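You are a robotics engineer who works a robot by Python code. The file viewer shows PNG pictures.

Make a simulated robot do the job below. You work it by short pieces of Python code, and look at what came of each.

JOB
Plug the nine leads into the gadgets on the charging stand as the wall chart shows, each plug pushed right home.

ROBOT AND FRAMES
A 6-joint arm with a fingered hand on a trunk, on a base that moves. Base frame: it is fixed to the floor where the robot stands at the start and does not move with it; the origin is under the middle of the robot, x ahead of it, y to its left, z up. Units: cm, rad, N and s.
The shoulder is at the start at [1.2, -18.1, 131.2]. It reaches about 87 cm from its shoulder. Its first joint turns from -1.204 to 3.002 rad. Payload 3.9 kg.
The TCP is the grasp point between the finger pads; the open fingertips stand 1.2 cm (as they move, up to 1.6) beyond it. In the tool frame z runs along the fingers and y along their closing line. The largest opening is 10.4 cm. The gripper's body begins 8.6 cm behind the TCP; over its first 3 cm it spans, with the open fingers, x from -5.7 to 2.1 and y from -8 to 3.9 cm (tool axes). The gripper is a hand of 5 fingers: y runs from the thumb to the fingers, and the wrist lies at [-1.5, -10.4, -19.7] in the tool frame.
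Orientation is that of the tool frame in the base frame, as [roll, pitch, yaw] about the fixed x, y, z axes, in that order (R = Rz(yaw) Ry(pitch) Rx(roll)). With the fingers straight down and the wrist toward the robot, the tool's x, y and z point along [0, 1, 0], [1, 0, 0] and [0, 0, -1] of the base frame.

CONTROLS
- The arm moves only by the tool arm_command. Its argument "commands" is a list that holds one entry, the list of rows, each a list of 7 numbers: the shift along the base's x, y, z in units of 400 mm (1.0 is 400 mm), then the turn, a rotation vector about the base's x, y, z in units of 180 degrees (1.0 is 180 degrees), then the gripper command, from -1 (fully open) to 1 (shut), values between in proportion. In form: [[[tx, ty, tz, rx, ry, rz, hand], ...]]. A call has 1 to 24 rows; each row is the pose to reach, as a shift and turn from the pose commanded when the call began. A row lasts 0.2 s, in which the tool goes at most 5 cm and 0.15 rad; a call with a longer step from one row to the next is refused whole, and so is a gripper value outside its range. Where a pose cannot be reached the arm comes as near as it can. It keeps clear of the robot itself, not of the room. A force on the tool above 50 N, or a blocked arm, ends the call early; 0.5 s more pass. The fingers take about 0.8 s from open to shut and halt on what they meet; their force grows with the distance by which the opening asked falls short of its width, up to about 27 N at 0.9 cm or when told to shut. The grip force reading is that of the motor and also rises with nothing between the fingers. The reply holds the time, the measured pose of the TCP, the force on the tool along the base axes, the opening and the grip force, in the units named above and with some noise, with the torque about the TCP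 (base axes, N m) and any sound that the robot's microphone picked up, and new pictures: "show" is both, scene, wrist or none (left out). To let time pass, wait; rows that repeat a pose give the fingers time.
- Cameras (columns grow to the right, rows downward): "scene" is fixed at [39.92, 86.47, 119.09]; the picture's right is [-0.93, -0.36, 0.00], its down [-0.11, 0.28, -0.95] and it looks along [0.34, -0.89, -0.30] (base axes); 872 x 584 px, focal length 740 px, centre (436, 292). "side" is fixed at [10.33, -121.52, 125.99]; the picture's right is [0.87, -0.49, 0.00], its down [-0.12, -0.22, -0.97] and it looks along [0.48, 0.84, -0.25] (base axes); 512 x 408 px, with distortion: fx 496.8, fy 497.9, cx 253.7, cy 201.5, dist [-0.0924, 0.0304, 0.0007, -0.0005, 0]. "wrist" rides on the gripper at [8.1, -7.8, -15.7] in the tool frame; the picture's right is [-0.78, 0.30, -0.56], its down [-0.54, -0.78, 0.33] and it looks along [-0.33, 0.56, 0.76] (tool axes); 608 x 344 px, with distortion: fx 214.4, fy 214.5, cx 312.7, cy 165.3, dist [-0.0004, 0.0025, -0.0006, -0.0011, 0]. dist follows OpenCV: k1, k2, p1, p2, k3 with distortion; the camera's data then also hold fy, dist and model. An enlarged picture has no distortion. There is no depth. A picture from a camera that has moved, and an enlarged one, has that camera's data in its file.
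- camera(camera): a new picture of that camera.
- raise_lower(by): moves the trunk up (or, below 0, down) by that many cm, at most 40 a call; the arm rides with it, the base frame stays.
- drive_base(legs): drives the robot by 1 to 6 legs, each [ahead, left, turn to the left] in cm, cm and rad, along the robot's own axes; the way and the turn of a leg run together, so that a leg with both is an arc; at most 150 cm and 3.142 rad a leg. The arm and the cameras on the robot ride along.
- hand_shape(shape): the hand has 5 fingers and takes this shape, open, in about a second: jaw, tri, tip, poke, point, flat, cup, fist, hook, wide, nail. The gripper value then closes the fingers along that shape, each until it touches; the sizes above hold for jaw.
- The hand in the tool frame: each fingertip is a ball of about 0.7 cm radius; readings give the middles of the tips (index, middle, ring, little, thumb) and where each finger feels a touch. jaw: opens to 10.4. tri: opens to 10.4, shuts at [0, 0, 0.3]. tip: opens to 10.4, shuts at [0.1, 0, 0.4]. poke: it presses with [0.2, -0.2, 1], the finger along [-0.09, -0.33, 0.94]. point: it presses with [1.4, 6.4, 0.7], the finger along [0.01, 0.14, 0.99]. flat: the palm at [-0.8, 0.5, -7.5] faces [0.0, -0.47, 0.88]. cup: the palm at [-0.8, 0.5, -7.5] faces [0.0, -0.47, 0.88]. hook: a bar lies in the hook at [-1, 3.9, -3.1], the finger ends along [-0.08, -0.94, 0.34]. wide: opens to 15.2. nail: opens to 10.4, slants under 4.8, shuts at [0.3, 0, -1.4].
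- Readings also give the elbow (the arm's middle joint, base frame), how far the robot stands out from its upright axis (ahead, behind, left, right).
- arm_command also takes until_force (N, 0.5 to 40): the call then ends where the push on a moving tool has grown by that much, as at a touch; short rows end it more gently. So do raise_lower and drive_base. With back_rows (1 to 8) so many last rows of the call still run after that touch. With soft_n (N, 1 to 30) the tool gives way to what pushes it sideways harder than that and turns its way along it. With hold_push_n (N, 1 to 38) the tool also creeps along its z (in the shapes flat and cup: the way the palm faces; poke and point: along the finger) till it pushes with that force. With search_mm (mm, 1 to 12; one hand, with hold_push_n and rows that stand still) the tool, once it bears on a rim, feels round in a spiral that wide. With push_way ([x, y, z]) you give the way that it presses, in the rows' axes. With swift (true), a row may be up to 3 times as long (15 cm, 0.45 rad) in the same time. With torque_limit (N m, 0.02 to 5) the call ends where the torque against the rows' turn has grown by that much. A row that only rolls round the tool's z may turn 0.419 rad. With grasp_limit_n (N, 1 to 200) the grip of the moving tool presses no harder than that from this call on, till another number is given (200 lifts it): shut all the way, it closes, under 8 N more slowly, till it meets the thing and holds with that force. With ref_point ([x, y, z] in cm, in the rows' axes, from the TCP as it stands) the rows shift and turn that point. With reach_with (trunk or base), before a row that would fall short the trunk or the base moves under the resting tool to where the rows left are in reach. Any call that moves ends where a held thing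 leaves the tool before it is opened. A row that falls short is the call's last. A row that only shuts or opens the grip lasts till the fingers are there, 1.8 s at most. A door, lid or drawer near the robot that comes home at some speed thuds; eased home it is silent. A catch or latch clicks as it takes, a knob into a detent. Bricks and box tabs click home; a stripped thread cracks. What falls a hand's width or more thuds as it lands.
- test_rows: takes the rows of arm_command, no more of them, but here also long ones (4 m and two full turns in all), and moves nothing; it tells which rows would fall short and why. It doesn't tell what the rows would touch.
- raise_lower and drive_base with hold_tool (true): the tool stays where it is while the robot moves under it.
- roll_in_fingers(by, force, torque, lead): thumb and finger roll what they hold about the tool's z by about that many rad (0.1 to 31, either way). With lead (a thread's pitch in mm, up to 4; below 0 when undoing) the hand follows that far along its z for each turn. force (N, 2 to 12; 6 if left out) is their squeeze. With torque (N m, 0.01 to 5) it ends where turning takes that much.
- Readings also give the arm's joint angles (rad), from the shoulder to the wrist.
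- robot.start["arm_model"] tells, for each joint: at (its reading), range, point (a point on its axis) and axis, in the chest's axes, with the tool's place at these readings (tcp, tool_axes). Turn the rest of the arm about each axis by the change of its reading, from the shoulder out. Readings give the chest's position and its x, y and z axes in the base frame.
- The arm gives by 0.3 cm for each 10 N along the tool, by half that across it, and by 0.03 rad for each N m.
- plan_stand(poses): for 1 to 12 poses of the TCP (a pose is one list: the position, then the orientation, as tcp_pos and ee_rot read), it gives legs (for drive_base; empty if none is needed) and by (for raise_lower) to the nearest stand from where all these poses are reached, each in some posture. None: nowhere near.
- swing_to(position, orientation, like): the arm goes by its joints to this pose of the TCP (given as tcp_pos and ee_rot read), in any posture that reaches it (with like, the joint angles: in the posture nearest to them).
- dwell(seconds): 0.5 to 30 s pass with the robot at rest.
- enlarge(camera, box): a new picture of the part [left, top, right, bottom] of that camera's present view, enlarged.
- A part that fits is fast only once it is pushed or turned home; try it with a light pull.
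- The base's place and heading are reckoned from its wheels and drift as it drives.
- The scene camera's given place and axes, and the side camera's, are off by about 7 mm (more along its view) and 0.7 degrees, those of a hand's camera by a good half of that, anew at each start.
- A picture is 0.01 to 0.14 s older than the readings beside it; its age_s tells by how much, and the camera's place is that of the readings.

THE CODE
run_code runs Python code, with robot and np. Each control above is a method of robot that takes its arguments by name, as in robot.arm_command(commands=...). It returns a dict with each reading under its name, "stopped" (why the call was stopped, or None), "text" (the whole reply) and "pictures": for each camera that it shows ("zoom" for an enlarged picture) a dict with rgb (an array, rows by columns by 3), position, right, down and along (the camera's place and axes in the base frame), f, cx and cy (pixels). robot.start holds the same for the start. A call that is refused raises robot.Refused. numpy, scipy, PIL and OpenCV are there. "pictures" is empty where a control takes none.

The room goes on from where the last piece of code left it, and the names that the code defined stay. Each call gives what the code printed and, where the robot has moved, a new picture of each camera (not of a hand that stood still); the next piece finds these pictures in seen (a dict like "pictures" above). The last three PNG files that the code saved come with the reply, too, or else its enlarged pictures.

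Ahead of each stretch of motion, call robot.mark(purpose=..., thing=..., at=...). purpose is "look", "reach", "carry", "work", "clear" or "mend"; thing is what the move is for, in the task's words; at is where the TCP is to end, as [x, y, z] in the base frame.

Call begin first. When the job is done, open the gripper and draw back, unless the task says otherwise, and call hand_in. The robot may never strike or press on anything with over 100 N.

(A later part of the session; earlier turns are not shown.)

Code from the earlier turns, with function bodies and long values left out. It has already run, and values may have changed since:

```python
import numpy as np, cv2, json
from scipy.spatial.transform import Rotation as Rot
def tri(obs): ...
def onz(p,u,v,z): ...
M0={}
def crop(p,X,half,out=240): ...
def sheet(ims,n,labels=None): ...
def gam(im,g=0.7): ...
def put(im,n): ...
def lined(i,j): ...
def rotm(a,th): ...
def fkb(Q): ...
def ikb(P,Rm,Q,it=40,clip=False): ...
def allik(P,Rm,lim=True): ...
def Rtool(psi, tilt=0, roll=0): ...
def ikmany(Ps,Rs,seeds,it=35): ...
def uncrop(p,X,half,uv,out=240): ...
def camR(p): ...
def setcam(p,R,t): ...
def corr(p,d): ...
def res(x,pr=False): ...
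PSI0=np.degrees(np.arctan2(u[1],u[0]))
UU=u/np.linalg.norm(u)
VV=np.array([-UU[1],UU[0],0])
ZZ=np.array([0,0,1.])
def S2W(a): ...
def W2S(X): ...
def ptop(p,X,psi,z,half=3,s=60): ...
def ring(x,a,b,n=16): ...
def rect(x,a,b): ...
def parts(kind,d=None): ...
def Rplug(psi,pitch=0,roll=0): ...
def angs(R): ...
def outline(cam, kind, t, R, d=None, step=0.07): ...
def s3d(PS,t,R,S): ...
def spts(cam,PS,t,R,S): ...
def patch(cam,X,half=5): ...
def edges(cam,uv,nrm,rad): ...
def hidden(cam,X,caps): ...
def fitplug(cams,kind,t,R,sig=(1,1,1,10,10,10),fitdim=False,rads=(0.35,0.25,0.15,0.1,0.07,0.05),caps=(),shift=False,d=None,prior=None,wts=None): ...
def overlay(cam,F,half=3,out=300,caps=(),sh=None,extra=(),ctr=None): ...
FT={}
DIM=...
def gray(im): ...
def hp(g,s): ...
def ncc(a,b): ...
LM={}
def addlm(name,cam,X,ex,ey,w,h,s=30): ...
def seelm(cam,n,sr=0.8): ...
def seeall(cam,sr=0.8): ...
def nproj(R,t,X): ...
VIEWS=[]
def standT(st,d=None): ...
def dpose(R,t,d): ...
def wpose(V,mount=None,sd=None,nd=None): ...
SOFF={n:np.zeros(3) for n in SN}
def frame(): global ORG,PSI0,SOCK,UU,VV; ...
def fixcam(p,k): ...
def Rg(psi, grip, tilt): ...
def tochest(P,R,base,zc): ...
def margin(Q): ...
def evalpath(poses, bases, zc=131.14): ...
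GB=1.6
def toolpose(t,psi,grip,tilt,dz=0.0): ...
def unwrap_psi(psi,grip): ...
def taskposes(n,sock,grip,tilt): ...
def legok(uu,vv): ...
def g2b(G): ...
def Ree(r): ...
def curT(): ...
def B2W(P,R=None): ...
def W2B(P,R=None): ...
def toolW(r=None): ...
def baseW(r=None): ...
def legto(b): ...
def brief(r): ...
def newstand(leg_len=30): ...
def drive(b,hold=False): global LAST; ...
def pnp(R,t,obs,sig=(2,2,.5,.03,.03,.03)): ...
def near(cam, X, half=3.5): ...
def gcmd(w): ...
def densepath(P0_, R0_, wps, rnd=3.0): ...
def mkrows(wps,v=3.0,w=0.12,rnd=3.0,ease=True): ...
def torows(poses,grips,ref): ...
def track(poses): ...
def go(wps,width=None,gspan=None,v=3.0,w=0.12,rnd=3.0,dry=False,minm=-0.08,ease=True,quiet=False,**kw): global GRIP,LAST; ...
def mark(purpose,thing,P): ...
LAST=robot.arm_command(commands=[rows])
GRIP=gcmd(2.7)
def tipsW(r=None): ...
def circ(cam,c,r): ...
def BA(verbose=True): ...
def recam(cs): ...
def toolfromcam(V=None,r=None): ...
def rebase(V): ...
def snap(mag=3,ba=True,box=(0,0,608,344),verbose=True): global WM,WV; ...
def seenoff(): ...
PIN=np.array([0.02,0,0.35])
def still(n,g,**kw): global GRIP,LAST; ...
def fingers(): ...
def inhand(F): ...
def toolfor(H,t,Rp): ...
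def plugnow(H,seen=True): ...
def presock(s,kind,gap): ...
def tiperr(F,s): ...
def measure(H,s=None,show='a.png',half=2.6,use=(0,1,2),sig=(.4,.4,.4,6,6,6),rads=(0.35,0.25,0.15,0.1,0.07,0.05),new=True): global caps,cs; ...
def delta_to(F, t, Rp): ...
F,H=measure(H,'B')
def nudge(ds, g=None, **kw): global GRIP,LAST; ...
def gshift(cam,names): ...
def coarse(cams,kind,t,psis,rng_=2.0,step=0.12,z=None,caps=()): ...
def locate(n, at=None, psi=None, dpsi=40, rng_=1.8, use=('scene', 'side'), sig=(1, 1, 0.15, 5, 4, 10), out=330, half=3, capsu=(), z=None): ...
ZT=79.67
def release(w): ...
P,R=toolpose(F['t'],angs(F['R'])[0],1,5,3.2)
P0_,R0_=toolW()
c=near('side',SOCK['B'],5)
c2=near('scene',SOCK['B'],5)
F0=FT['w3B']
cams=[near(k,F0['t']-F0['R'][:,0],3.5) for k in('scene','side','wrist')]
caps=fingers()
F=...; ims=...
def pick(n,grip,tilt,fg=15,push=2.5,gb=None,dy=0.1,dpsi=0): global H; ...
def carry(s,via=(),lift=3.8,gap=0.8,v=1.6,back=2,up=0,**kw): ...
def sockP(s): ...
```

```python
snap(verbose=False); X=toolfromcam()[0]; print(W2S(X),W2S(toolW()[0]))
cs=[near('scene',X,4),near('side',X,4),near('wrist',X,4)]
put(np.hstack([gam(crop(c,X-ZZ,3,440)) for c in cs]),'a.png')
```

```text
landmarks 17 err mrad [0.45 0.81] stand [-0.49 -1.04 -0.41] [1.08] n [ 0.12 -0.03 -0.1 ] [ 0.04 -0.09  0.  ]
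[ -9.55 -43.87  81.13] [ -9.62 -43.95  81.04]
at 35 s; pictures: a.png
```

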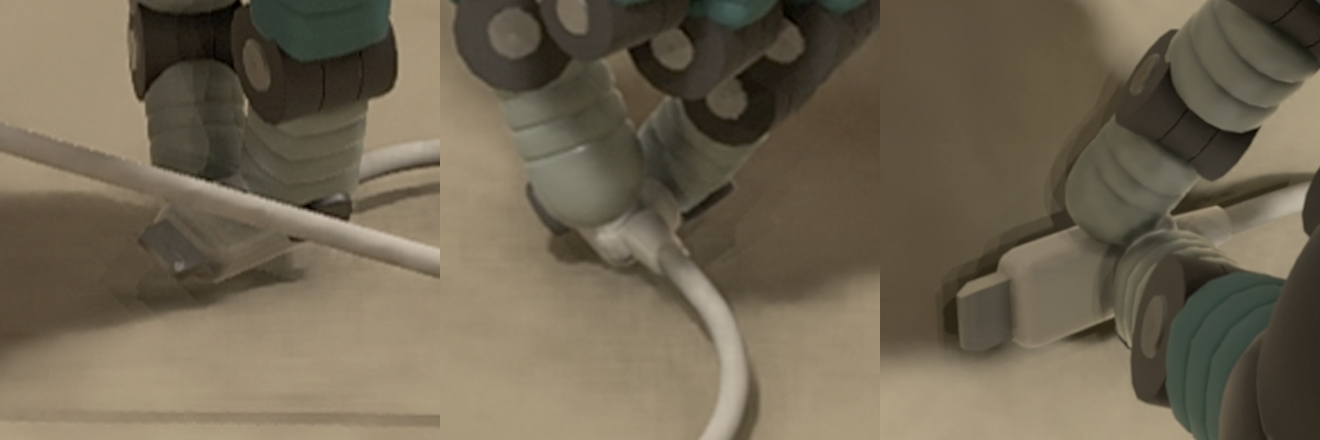

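```python
P0_,R0_=toolW()
mark('mend','let go of the twisted USB-C plug to grip it again',P0_+ZZ*3)
nudge([ZZ*0.05,ZZ*0.3,ZZ*1.0,ZZ*2.2,ZZ*2.8],g=[gcmd(1.6),gcmd(2.3),gcmd(2.3),gcmd(2.3),gcmd(2.3)])
snap(verbose=False)
ims=locate('w3B',at=(-9.5,-43.3),psi=55,dpsi=45,use=('scene','side','wrist'),sig=(1,1,.1,2,2,10),out=440,half=2.6,capsu=fingers()); put(np.hstack(ims),'a.png')
```

```text
tcp [ -9.45 -43.78  83.68] force u,v,z [ 0.27 -0.24  0.4 ] width 2.26 grip 0.0 None []
landmarks 18 err mrad [0.21 0.63] stand [-0.54 -1.07 -0.4 ] [1.11] n [-0.04  0.04 -0.12] [0.03 0.   0.  ]
w3B [ -7.01 -42.68  80.07] [43.42  0.47  1.51] [0.8, 0.66, 0.98] 23.2
at 38 s; pictures: scene, wrist, side, a.png
```

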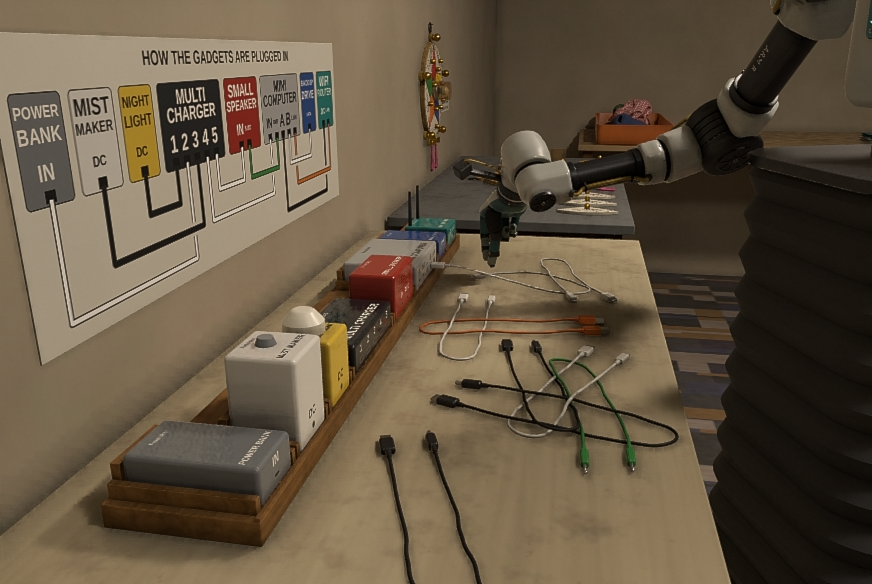

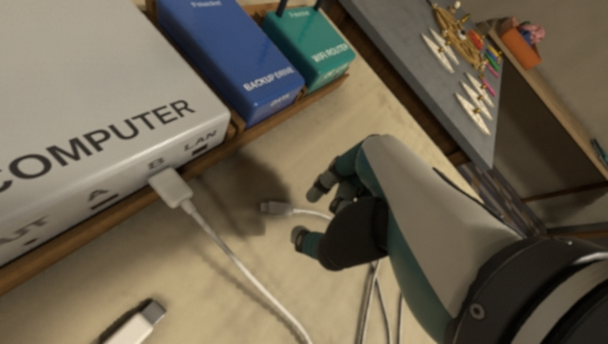

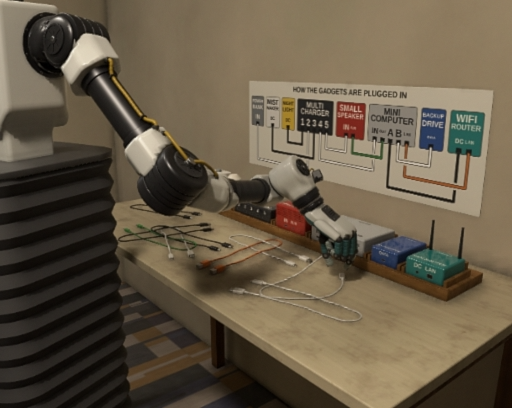

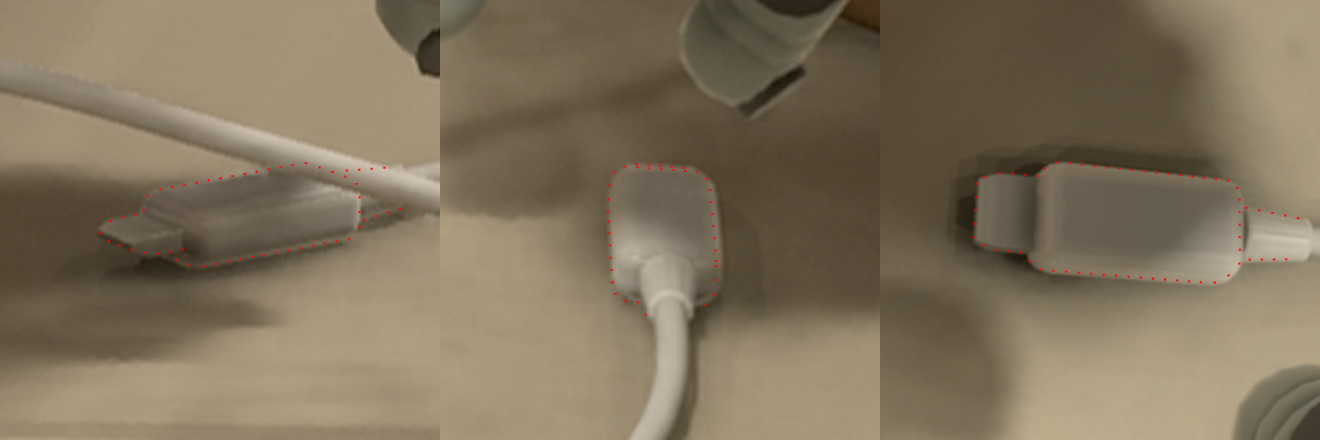

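```python
DIM['C']=[2.5,1.2,0.74,0.69,0.84,0.25]
GOF={'bank':['bank'],'mist':['mist'],'light':['light'],'chg':['c1','c2','c3','c4','c5'],'spk':['spIN','AUX'],'pc':['cIN','OUT','A','B','LAN'],'drv':['DATA'],'rt':['rDC','rLAN']}
def gadget(n):
    if n[0]=='w': return None
    for g,ss in GOF.items():
        if n[2:] in ss or (n[0] in 'tb' and n[2:].rstrip('0123456789')==g): return g
GSH={g:np.zeros(3) for g in GOF}
_seeall=seeall
def seeall(cam,sr=0.8):
    o=_seeall(cam,sr); R=camR(cam); t=cam['position']
    for n in o:
        g=gadget(n)
        if g: X=LM[n]['X'][None]; o[n]=o[n]-(nproj(R,t,X+GSH[g])-nproj(R,t,X))[0]
    return o
def setshift(g,du,dv=0):
    GSH[g]=UU*du+VV*dv
    for s_ in GOF[g]: SOFF[s_]=GSH[g].copy(); SOCK[s_]=LM['s_'+s_]['X']+SOFF[s_]
for V in VIEWS[-3:]:
    R,t=wpose(V)
    for n in V['obs']:
        if gadget(n)=='pc': X=LM[n]['X'][None]; V['obs'][n]=V['obs'][n]-(nproj(R,t,X+UU*0.03)-nproj(R,t,X))[0]
setshift('pc',0.03); BA()
def down(n,grip,tilt,gb=None,dy=0.1,dpsi=0,push=4,width=None):
    F=FT[n]; ps=angs(F['R'])[0]; t0=F['t'].copy(); t0[2]=ZT+0.8
    if gb: t0=t0-F['R'][:,0]*(gb-GB)
    P,R=toolpose(t0,ps+dpsi,grip,tilt,0); off=seenoff(); P=P-off+R[:,1]*dy; P0_,R0_=toolW(); hz=P0_[2]-P[2]
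    go(([(P+ZZ*min(1.8,hz*0.7),R)] if hz>1.6 else [])+[(P+ZZ*0.3,R)],v=0.9,w=0.1,rnd=0.6,quiet=True,width=width)
    still(5,GRIP,hold_push_n=push,push_way=[0,0,-1])
def tipstate(n):
    F=FT[n]; P,R=toolfromcam(); T=np.array(LAST['fingertips'])[[0,4]]@R.T+P; L=(T-F['t'])@Rplug(angs(F['R'])[0]); L[:,2]=T[:,2]-ZT; print('   tips along, across, over table',L.ravel()); return L
mark('mend','grip the USB-C plug of the white lead again',toolpose(FT['w3B']['t'],angs(FT['w3B']['R'])[0],1,5,0.4)[0])
down('w3B',1,5,width=2.0)
snap(verbose=False); tipstate('w3B'); X=toolfromcam()[0]
cs=[near('scene',X,4),near('side',X,4),near('wrist',X,4)]
put(np.hstack([overlay(c,FT['w3B'],2.6,440,ctr=X-ZZ*0.6) for c in cs]),'a.png')
```

```text
BA rms 0.3 mount [-0.01 -0.   -0.01] [-0.03  0.22  0.12] sd [0.07 0.07 0.08] [0.12 0.1  0.18]
   off target [-0.23 -0.13 -0.11] [0.23 0.23 0.18]
{'clock': 41.6, 'stopped': None, 'tcp_pos': [78.41, -40.74, 81.17], 'ft_force': [-0.1, 0.0, 3.9], 'moment': [-0.03, -0.07, 0.0], 'gripper_width': 2.2, 'finger_force': 0.1, 'joint angles': [-0.183, 0.801, 0.0, 1.424, 0.187, -0.963, 1.374]} tips [0.02, 1.58, 0.47] [0.03, -1.79, 0.2]
    ['mean force: [-0.31, -0.32, 3.18]', 'touch: [[0.34, 1.8, 1.21], -, -, -, -]', "joints allow a turn about the tool's z of: [1.571, -0.873]"]
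landmarks 20 err mrad [0.18 1.14] stand [-0.44 -0.8  -0.4 ] [0.9] n [-0.02  0.03  0.03] [ 0.01 -0.    0.09]
   tips along, across, over table [-1.66 -1.85  0.68 -1.69  1.52  0.96]
at 42 s; pictures: scene, wrist, side, a.png
```

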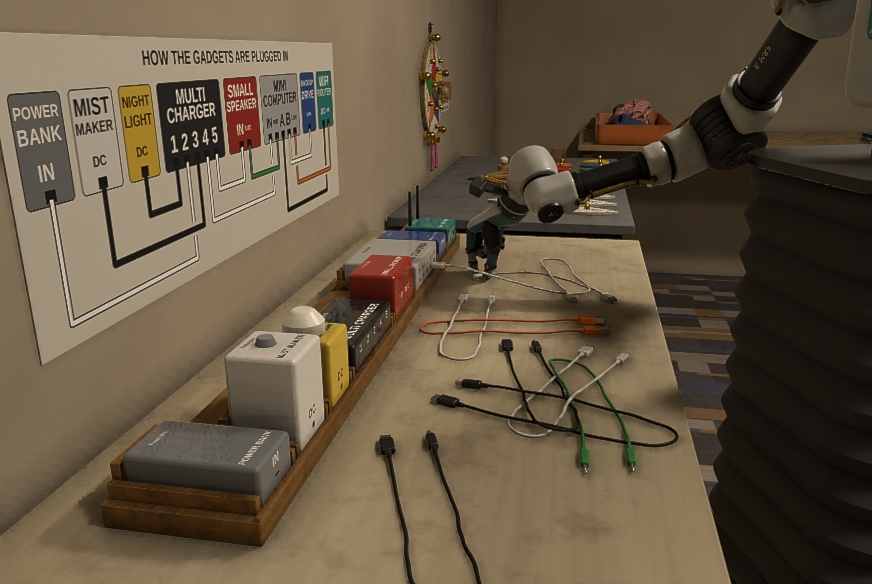

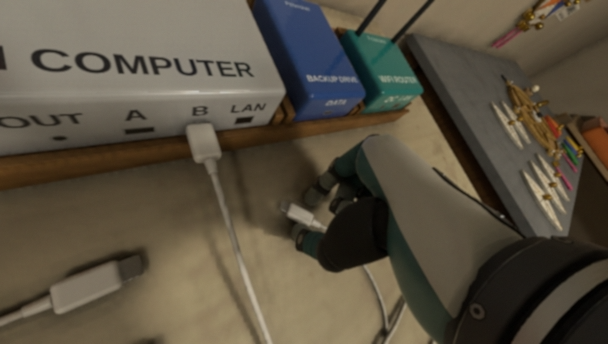

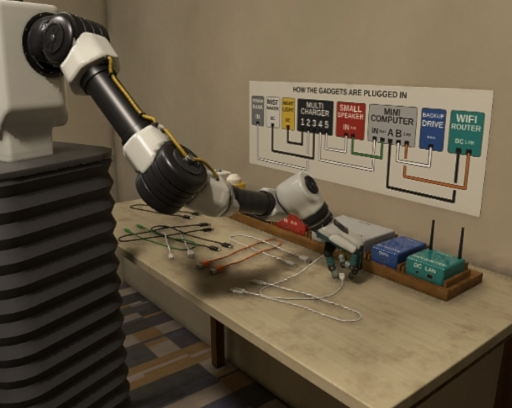

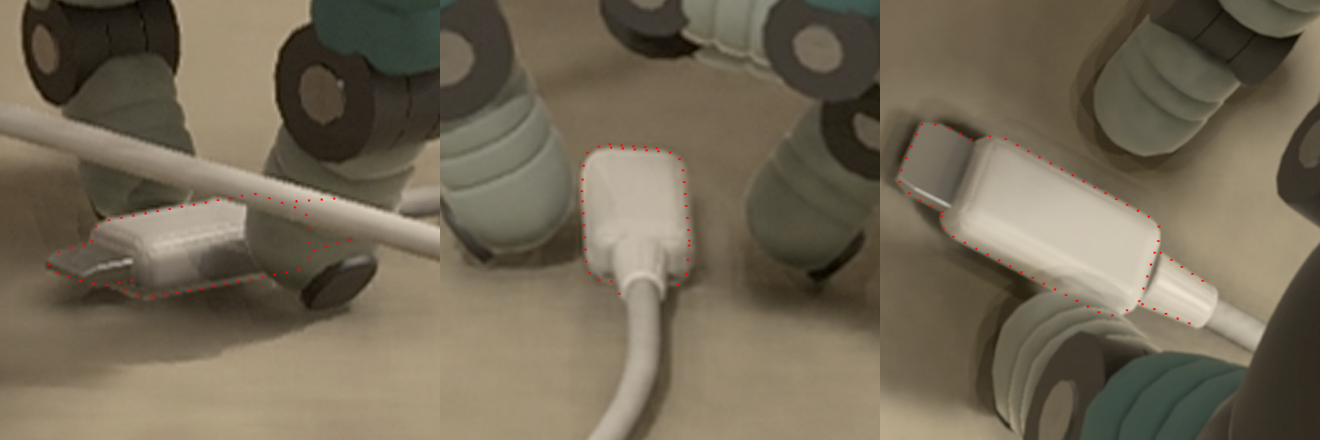

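```python
still(2,1.0,hold_push_n=4,grasp_limit_n=6,push_way=[0,0,-1])
snap(verbose=False); H=inhand(FT['w3B'])
F,H=measure(H,None)
tipstate('w3B')
```

```text
{'clock': 43.3, 'stopped': None, 'tcp_pos': [78.38, -40.77, 81.22], 'ft_force': [1.3, -1.1, 3.9], 'moment': [-0.02, -0.06, -0.03], 'gripper_width': 0.72, 'finger_force': 6.5, 'joint angles': [-0.183, 0.803, 0.0, 1.426, 0.187, -0.97, 1.37]} tips [0.13, 1.01, 0.41] [0.02, -1.2, 0.25]
    ['mean force: [0.82, -0.89, 3.77]', 'touch: [[0.41, 0.76, 0.7], -, -, -, [-0.07, -0.69, 0.43]]', "joints allow a turn about the tool's z of: [1.571, -0.873]"]
landmarks 20 err mrad [0.18 0.72] stand [-0.5  -0.89 -0.4 ] [0.96] n [-0.01  0.05 -0.06] [ 0.05 -0.01 -0.01]
landmarks 20 err mrad [0.13 0.52] stand [-0.54 -0.95 -0.39] [1.01] n [-0.01  0.04 -0.05] [ 0.04 -0.01 -0.  ]
plug [ -6.87 -42.75  80.06] yaw,pitch,roll [43.36  0.03 -2.4 ] q [0.95, 0.68, 0.95] | in hand [ 1.8  -0.1   0.96] moved [0.08 0.16 0.02] [-3.92  0.45 -0.08]
   tips along, across, over table [-1.64 -1.3   0.79 -1.78  0.91  0.95]
at 43 s; pictures: scene, wrist, side, a.png
```

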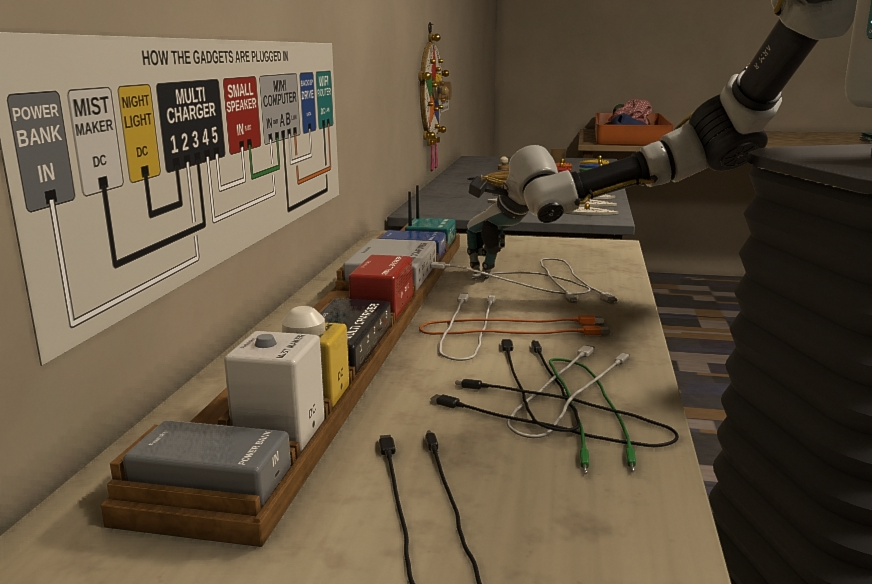

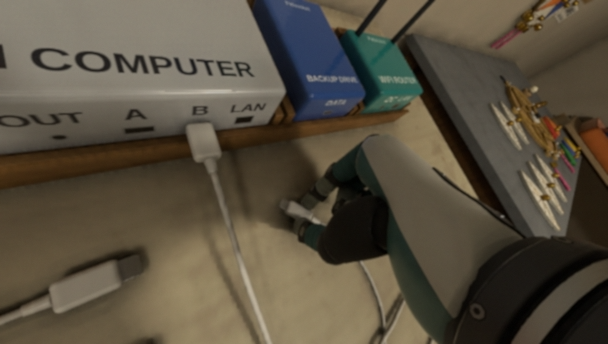

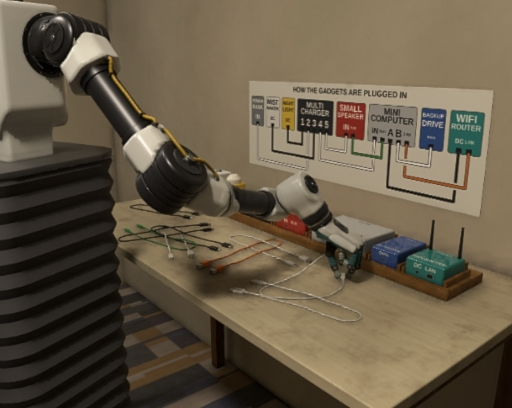

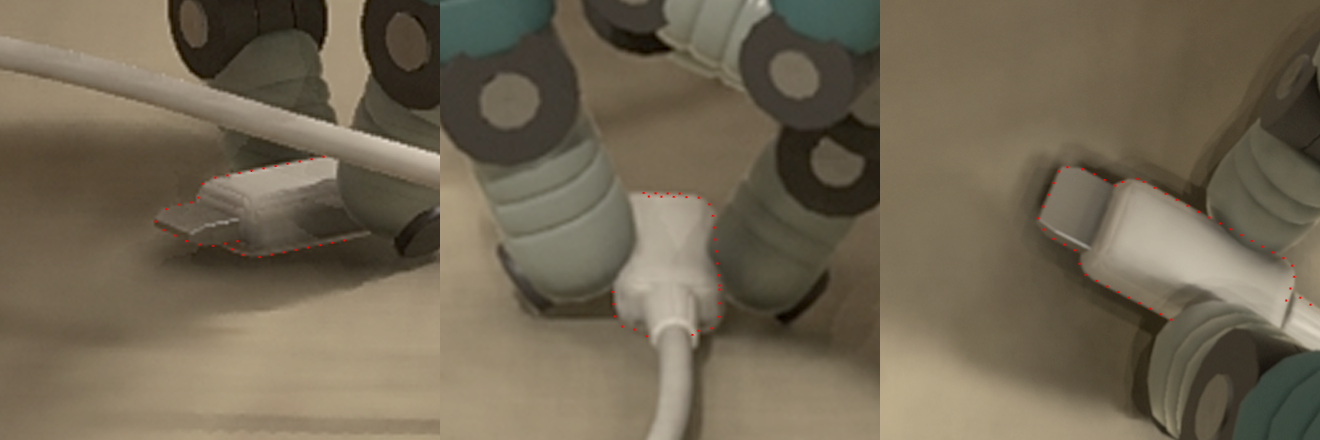

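```python
VIEWS.pop()
still(2,1.0,hold_push_n=4,grasp_limit_n=10,push_way=[0,0,-1])
assert LAST['gripper_width']>0.6
mark('carry','USB-C plug of the white lead to backup drive DATA',sockP('DATA'))
carry('DATA',v=1.3)
F,H=measure(H,'DATA')
```

```text
{'clock': 44.0, 'stopped': None, 'tcp_pos': [78.4, -40.71, 81.21], 'ft_force': [0.4, 0.0, 2.9], 'moment': [0.02, -0.04, 0.02], 'gripper_width': 0.75, 'finger_force': 9.9, 'joint angles': [-0.183, 0.801, 0.0, 1.426, 0.187, -0.969, 1.37]} tips [0.13, 1.01, 0.41] [0.05, -1.28, 0.17]
    ['mean force: [0.52, -0.17, 3.7]', 'touch: [[0.12, 0.63, 0.64], -, -, -, [0.09, -0.78, 0.36]]', "joints allow a turn about the tool's z of: [1.571, -0.873]"]
{'clock': 45.4, 'stopped': 'stopped in row 5: the held thing left the tool; the commanded pose is now the measured one', 'tcp_pos': [78.43, -40.81, 83.86], 'ft_force': [0.3, -0.1, -0.1], 'moment': [0.03, 0.0, -0.01], 'gripper_width': 0.0, 'finger_force': 3.7, 'joint angles': [-0.241, 0.888, 0.0, 1.524, 0.246, -1.026, 1.436]} tips [0.24, 0.5, 0.4] [0.02, -0.82, 0.34]
    ["joints allow a turn about the tool's z of: [1.745, -0.873]", 'stopped in row 5: the held thing left the tool; the commanded pose is now the measured one']
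   off target [-4.79  4.74 -1.02] [-1.87 -1.27 42.66]
landmarks 22 err mrad [0.21 0.79] stand [-0.53 -0.95 -0.39] [1.03] n [ 0.01 -0.05 -0.03] [ 0.   -0.09  0.18]
plug [ -7.17 -42.46  83.35] yaw,pitch,roll [49.36  4.04 -1.75] q [0.28, 0.15, 0.2] | in hand [ 1.9  -0.53  0.38] moved [ 0.09 -0.42 -0.58] [ 0.8  -4.19  6.5 ]
tip error u,v,z [-6.7   6.85 -0.27]
at 45 s; pictures: scene, wrist, side, a.png
```

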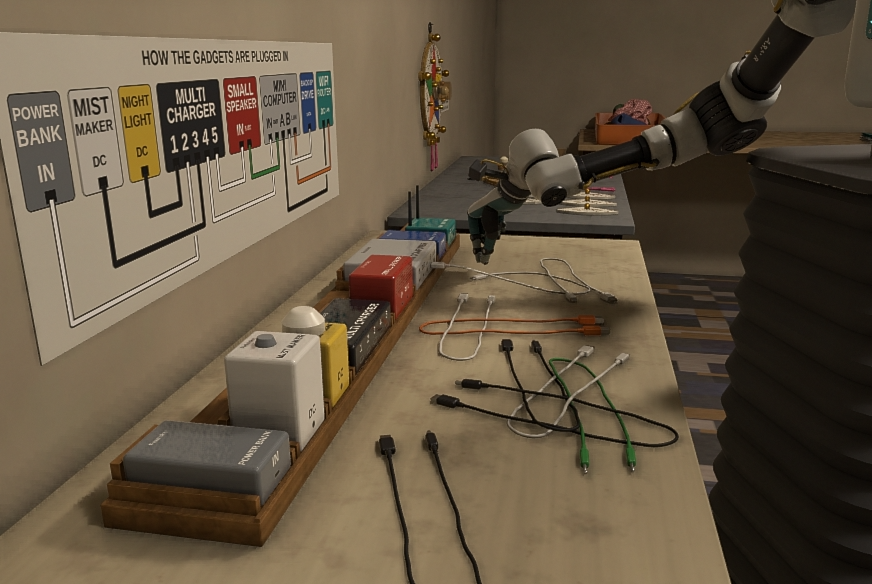

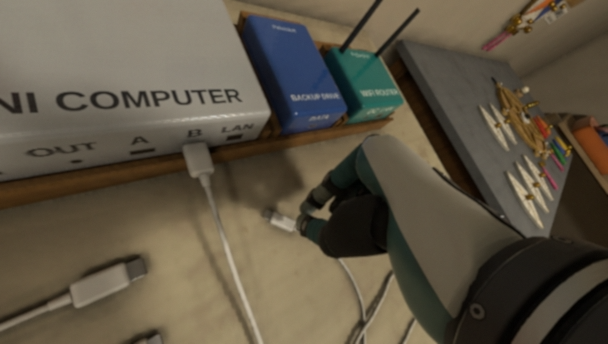

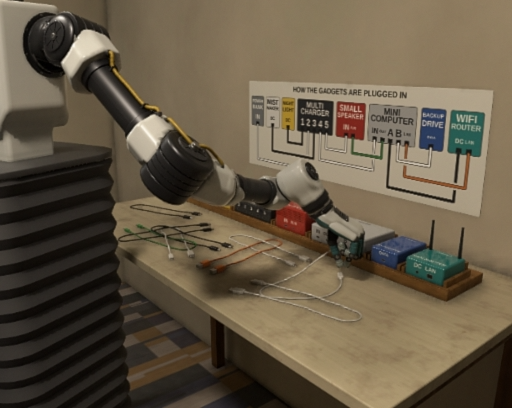

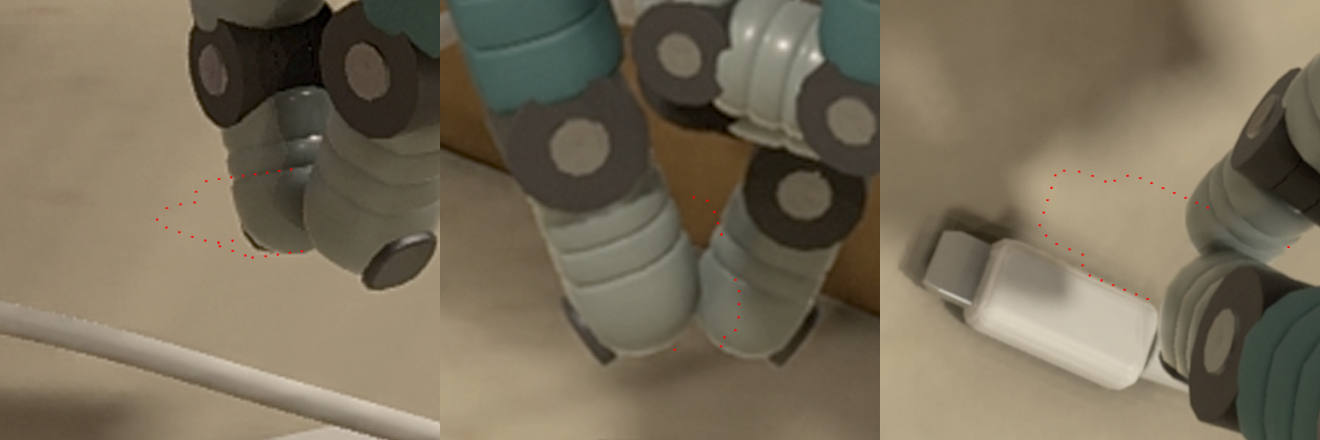

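```python
ims=locate('w3B',use=('scene','side','wrist'),sig=(1,1,.1,2,2,10),out=330,half=2.6,capsu=fingers()); put(np.hstack(ims),'a.png')
PINS={'tip':np.array([0.02,0,0.35]),'nail':np.array([0.18,0,-1.5])}
def shape(s):
    global LAST,GRIP,PIN
    LAST=robot.hand_shape(shape=s); GRIP=-1.0; PIN=PINS[s]
PIN=PINS['nail']
mark('mend','grip the USB-C plug of the white lead with the nails',toolpose(FT['w3B']['t'],angs(FT['w3B']['R'])[0],1,2,0.4)[0])
shape('nail')
F=FT['w3B']; t0=F['t'].copy(); t0[2]=ZT+0.8
P,R=toolpose(t0,angs(F['R'])[0],1,2,0); P=P-seenoff(); P0_,R0_=toolW(); print(W2S(P),W2S(P0_))
Pm=P.copy(); Pm[2]=P0_[2]-1.8
rows=torows([(P0_*0.7+Pm*0.3+ZZ*0.4,R),(P0_*0.3+Pm*0.7+ZZ*0.8,R),(Pm+ZZ*0.8,R),(Pm+ZZ*0.4,R),(Pm,R),(Pm,R)],[-0.5,0,0.4,gcmd(2.2),gcmd(2.2),gcmd(2.2)],(np.array(LAST['tcp_pos']),Ree(LAST)))
LAST=robot.arm_command(commands=[rows]); GRIP=gcmd(2.2); brief(LAST)
snap(verbose=False); tipstate('w3B'); X=toolfromcam()[0]
cs=[near('scene',X,5),near('side',X,5),near('wrist',X,4)]
put(np.hstack([overlay(c,FT['w3B'],h,480,ctr=X+ZZ*0.6) for c,h in zip(cs,(4.5,5,3.5))]),'b.png')
```

```text
w3B [ -7.08 -42.17  80.04] [44.61 -0.17 -0.93] [0.76, 0.88, 0.97] 27.9
[ -8.26 -43.43  78.85] [ -8.15 -44.2   83.45]
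{'clock': 48.0, 'stopped': None, 'tcp_pos': [78.05, -40.13, 82.1], 'ft_force': [0.9, 0.2, 0.2], 'moment': [0.01, -0.01, 0.01], 'gripper_width': 2.96, 'finger_force': 0.0, 'joint angles': [-0.173, 0.796, 0.0, 1.47, 0.166, -1.051, 1.342]} tips [0.12, 1.79, -1.39] [0.22, -2.57, -1.51]
    ["joints allow a turn about the tool's z of: [1.571, -0.873]"]
landmarks 22 err mrad [0.16 0.56] stand [-0.56 -0.99 -0.38] [1.08] n [ 0.05 -0.07 -0.15] [0.01 0.01 0.11]
   tips along, across, over table [-1.64 -1.77  3.47 -1.54  2.59  3.58]
at 48 s; pictures: scene, wrist, side, a.png, b.png
```

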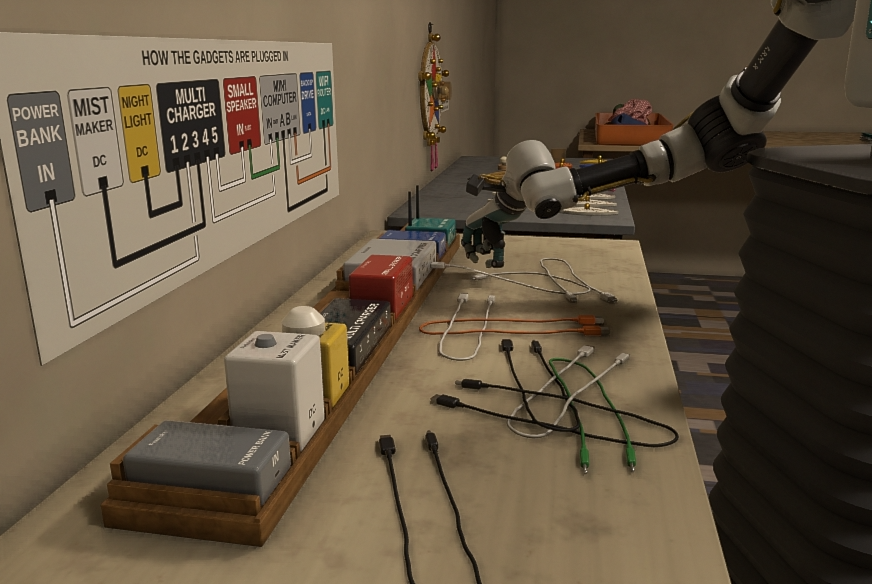

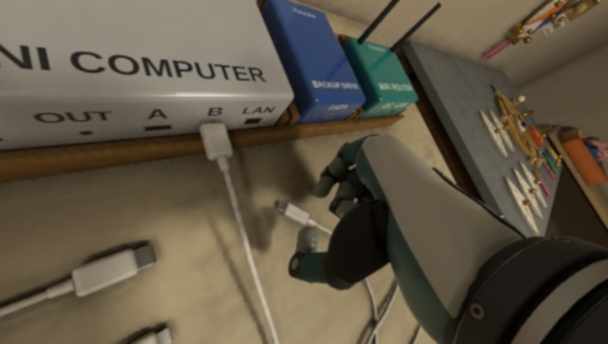

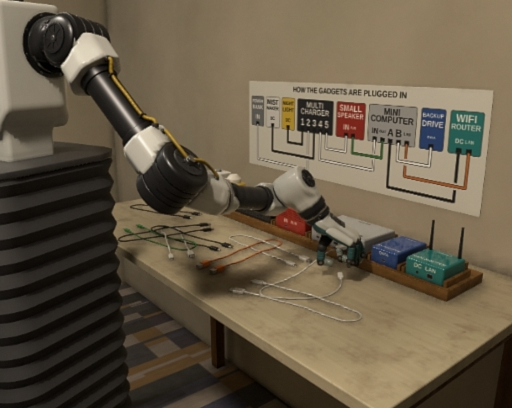

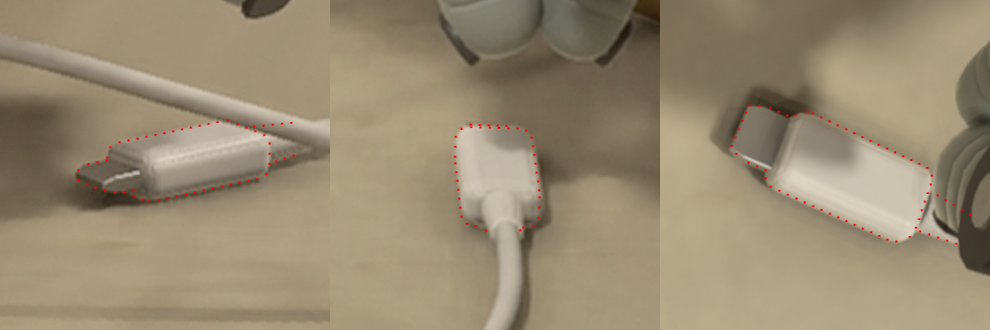

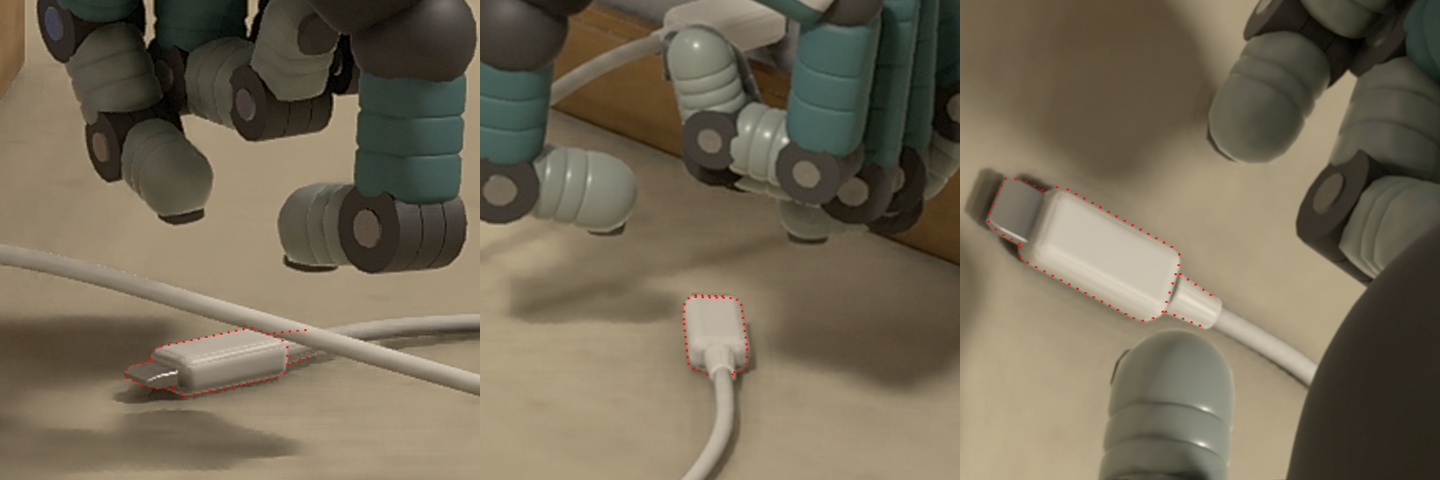

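```python
down('w3B',1,2,dy=0.05,push=3)
still(2,1.0,hold_push_n=3,grasp_limit_n=5,push_way=[0,0,-1])
snap(verbose=False); H=inhand(FT['w3B'])
def fingers():
    P,R=toolfromcam(); T=np.array(LAST['fingertips']); caps=[]
    ds=(np.array([0.25,0.55,-0.8]),np.array([0,-0.4,-0.92])) if LAST['shape']=='tip' else (np.array([0.25,0.88,-0.4]),np.array([0,-0.99,-0.1]))
    for a,d,r in((T[0],ds[0],0.72),(T[4],ds[1],0.85)):
        for s_ in np.arange(0,3.1,0.4): caps.append((P+R@(a+d*s_),r+0.05*s_))
    return caps
def measure(H,s=None,show='a.png',half=2.6,use=(0,1,2),sig=(.4,.4,.4,6,6,6),rads=(0.35,0.25,0.15,0.1,0.07,0.05),new=True,dosnap=True):
    global cs,caps
    if new and dosnap: snap(verbose=False)
    F0=plugnow(H); X=F0['t']
    if new: cs=[near('scene',X,3.8),near('side',X,3.8),near('wrist',X,3.8)]
    caps=fingers()
    F=fitplug([cs[i] for i in use],H['kind'],F0['t'],F0['R'],sig=np.array(sig),caps=caps,shift=0.015,rads=rads); H2=inhand(F)
    print('plug',W2S(F['t']),'yaw,pitch,roll',angs(F['R'])-[PSI0,0,0],'q',F['q'],'| in hand',H2['t'],'moved',H2['t']-H['t'],np.degrees(Rot.from_matrix(H['R'].T@H2['R']).as_rotvec()))
    ex=[]
    if s: print('tip error u,v,z',tiperr(F,s)); ex=[SOCK[s][None]]
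    put(np.hstack([overlay(c,F,half,440,caps=caps,extra=ex,ctr=F['t']-F['R'][:,0]*0.5) for c in cs]),show)
    return F,H2
F,H=measure(H,None,dosnap=False); tipstate('w3B')
```

```text
off target [ 0.1  -0.09 -0.06] [-0.08  0.26  0.41]
{'clock': 50.7, 'stopped': None, 'tcp_pos': [78.19, -40.16, 79.32], 'ft_force': [0.2, -1.4, 3.7], 'moment': [0.0, -0.02, -0.01], 'gripper_width': 2.23, 'finger_force': 0.0, 'joint angles': [-0.117, 0.723, 0.0, 1.354, 0.115, -0.983, 1.286]} tips [0.26, 1.83, -1.42] [0.17, -1.96, -1.56]
    ['mean force: [0.12, -0.46, 1.34]', 'touch: [[0.6, 1.49, -0.74], -, -, -, [0.23, -1.74, -0.68]]', "joints allow a turn about the tool's z of: [1.396, -0.873]"]
{'clock': 51.6, 'stopped': None, 'tcp_pos': [78.27, -40.29, 79.37], 'ft_force': [1.0, -0.7, 3.7], 'moment': [-0.01, -0.02, -0.05], 'gripper_width': 0.99, 'finger_force': 5.5, 'joint angles': [-0.115, 0.724, 0.0, 1.354, 0.115, -0.981, 1.286]} tips [0.32, 1.07, -1.31] [0.24, -1.45, -1.43]
    ['mean force: [0.96, -0.88, 3.73]', 'touch: [[0.46, 1.11, -0.94], -, -, -, [0.22, -0.82, -1.29]]', "joints allow a turn about the tool's z of: [1.396, -0.873]"]
landmarks 19 err mrad [0.16 0.65] stand [-0.61 -1.09 -0.38] [1.16] n [-0.03  0.03  0.06] [-0.05 -0.08 -0.03]
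plug [ -7.03 -42.21  80.03] yaw,pitch,roll [45.08 -0.56 -2.27] q [0.89, 0.59, 0.93] | in hand [ 1.77 -0.13 -1.02] moved [0.01 0.07 0.01] [-1.35  0.38  0.48]
   tips along, across, over table [-1.44 -1.28  0.61 -1.55  1.24  0.73]
at 52 s; pictures: scene, wrist, side, a.png
```

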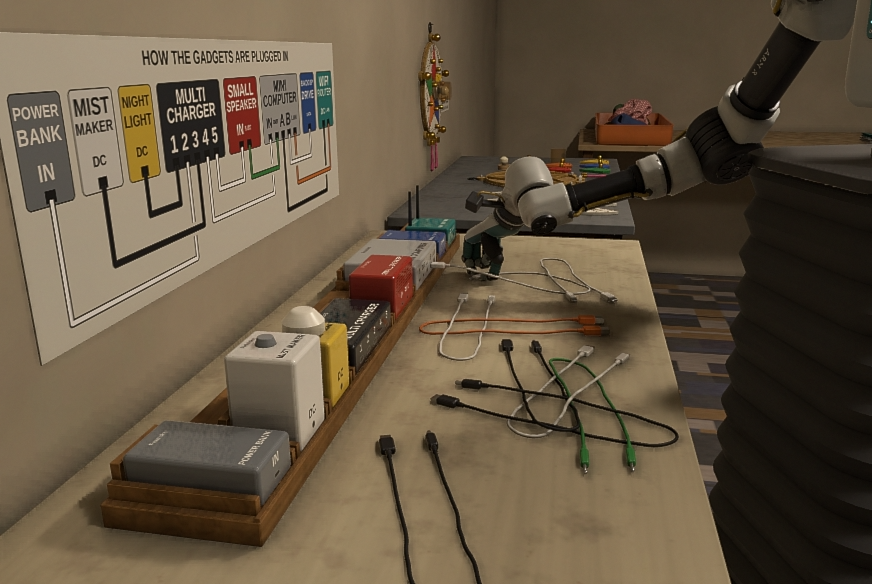

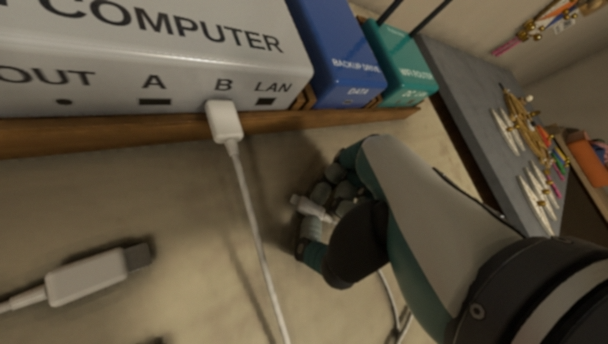

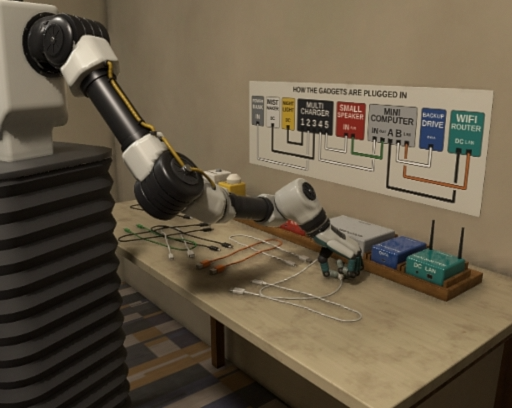

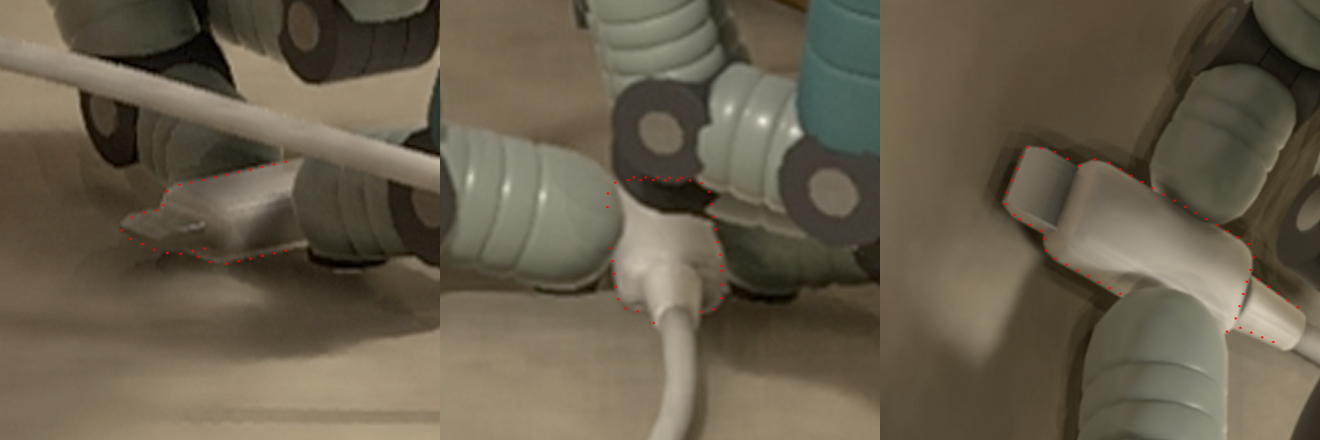

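```python
still(1,1.0,hold_push_n=3,grasp_limit_n=10,push_way=[0,0,-1])
assert LAST['gripper_width']>0.7
mark('carry','USB-C plug of the white lead to backup drive DATA',sockP('DATA'))
carry('DATA',v=1.0,gap=0.9)
F,H=measure(H,'DATA')
X=toolfromcam()[0]+ZZ*3; cw=[near('scene',X,6),near('side',X,6),WM]
put(np.hstack([gam(crop(c,X,6,480)) for c in cw]),'b.png')
```

```text
{'clock': 52.3, 'stopped': None, 'tcp_pos': [78.26, -40.12, 79.28], 'ft_force': [0.7, 0.3, 2.2], 'moment': [-0.02, -0.04, -0.02], 'gripper_width': 0.98, 'finger_force': 9.4, 'joint angles': [-0.119, 0.723, 0.0, 1.358, 0.115, -0.984, 1.286]} tips [0.23, 1.19, -1.41] [0.3, -1.4, -1.55]
    ['touch: [[0.25, 0.79, -1.02], -, -, -, [0.09, -0.7, -1.19]]', "joints allow a turn about the tool's z of: [1.396, -0.873]"]
{'clock': 56.1, 'stopped': None, 'tcp_pos': [83.86, -44.74, 82.75], 'ft_force': [-0.7, -0.3, -0.9], 'moment': [-0.01, 0.03, -0.01], 'gripper_width': 0.93, 'finger_force': 10.6, 'joint angles': [0.452, 0.641, 0.0, 0.778, -0.045, -1.314, 1.642]} tips [0.23, 1.19, -1.41] [0.19, -1.31, -1.64]
    ['touch: [[0.08, 0.44, -1.12], -, -, -, [0.03, -0.75, -1.2]]', "joints allow a turn about the tool's z of: [0.175, -1.92]"]
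   off target [ 0.01  0.02 -0.24] [-0.16  0.32  0.05]
landmarks 6 err mrad [0.21 0.35] stand [-0.52 -0.84 -0.38] [0.94] n [ 0.05 -0.    0.12] [-0.06  0.05  0.04]
plug [ -1.72 -48.9   83.76] yaw,pitch,roll [ 0.92  2.21 12.67] q [0.76, 0.57, 0.86] | in hand [ 1.83 -0.13 -1.21] moved [ 0.06 -0.   -0.19] [12.72 -2.48  1.23]
tip error u,v,z [-1.02 -0.1   0.11]
at 56 s; pictures: scene, wrist, side, a.png, b.png
```

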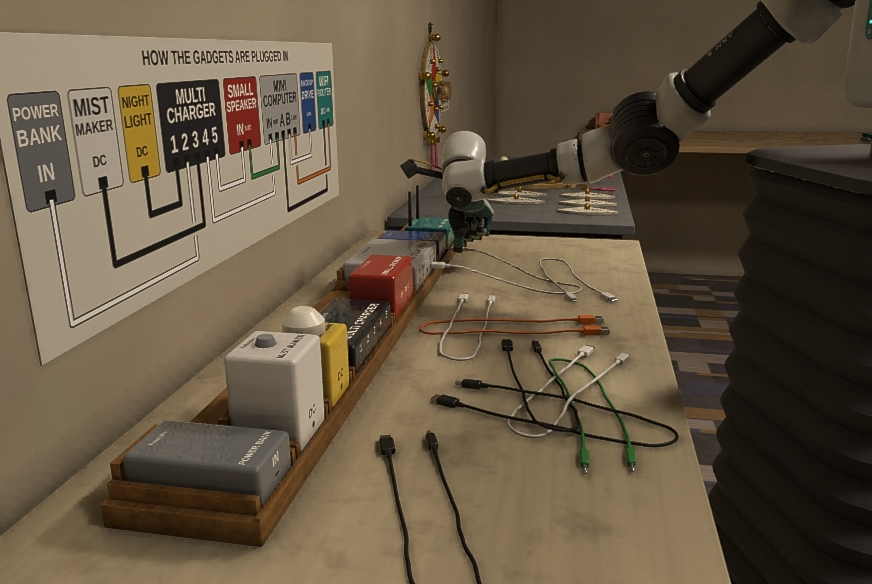

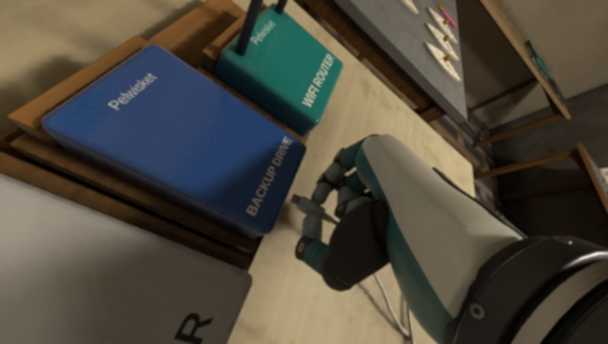

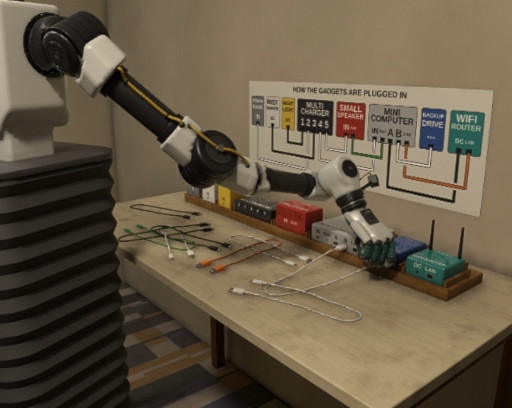

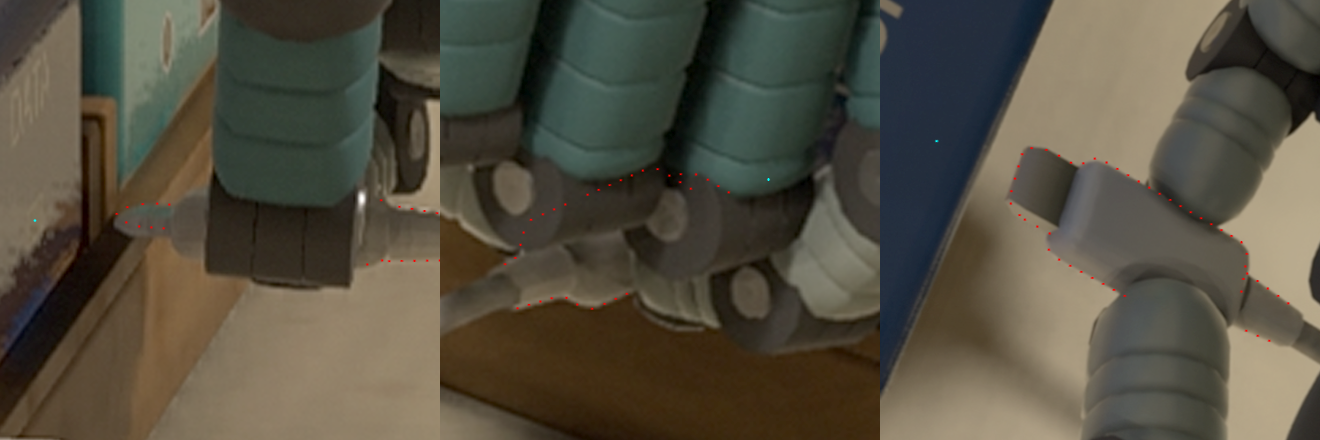

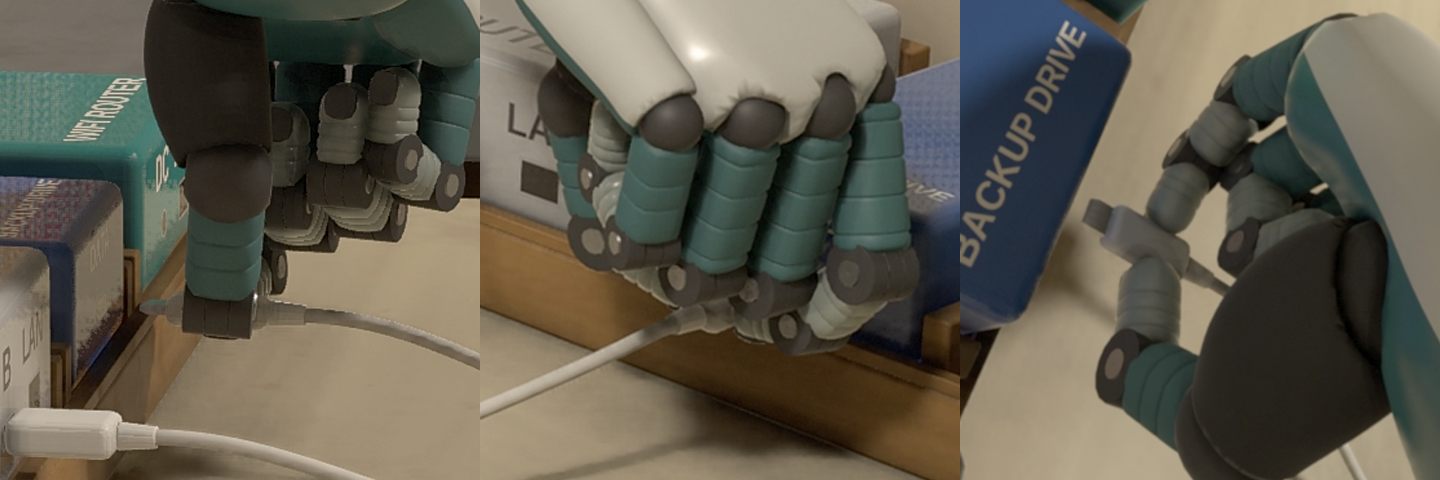

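```python
F,H=measure(H,'DATA',new=False,sig=(.4,.4,.4,20,10,10),rads=(0.15,0.1,0.07,0.05,0.04))
print(F['sh'])
a,e=tri([(fixcam(M0['scene'],'scene'),2196.5,268.5),(fixcam(M0['side'],'side'),1197/1.4+1250-4,678/1.4+300+3)]); print('lip corner',W2S(a),e)
cs_=fixcam(M0['scene'],'scene')
print('stand foot',W2S(onz(cs_,900+275,700+1198,ZT)),W2S(onz(cs_,900+1060,700+2,ZT)))
P,R=toolfromcam()
for nm,ob in (('index PIP face',[(1,(845-480,270)),(2,(1245-960,68))]),('thumb IP',[(0,(217,315)),(2,(1122-960,375))])):
    Xj,e=tri([(cw[i],*uncrop(cw[i],X,6,uv,480)) for i,uv in ob]); print(nm,R.T@(Xj-P),e)
```

```text
plug [ -1.73 -48.9   83.76] yaw,pitch,roll [ 0.91  2.18 14.12] q [0.77, 0.55, 0.86] | in hand [ 1.83 -0.13 -1.21] moved [-0.  0. -0.] [ 1.45  0.03 -0.02]
tip error u,v,z [-1.02 -0.1   0.11]
[[ 0.  0.]
 [ 0. -0.]
 [ 0.  0.]]
lip corner [ -0.51 -65.9   82.48] [0.03, 0.03]
stand foot [-0.5  32.05 79.67] [ -0.49 -25.72  79.67]
index PIP face [ 0.38  4.18 -3.77] [0.66, 0.66]
thumb IP [ 0.2  -3.5  -1.72] [0.15, 0.15]
at 56 s; pictures: a.png
```

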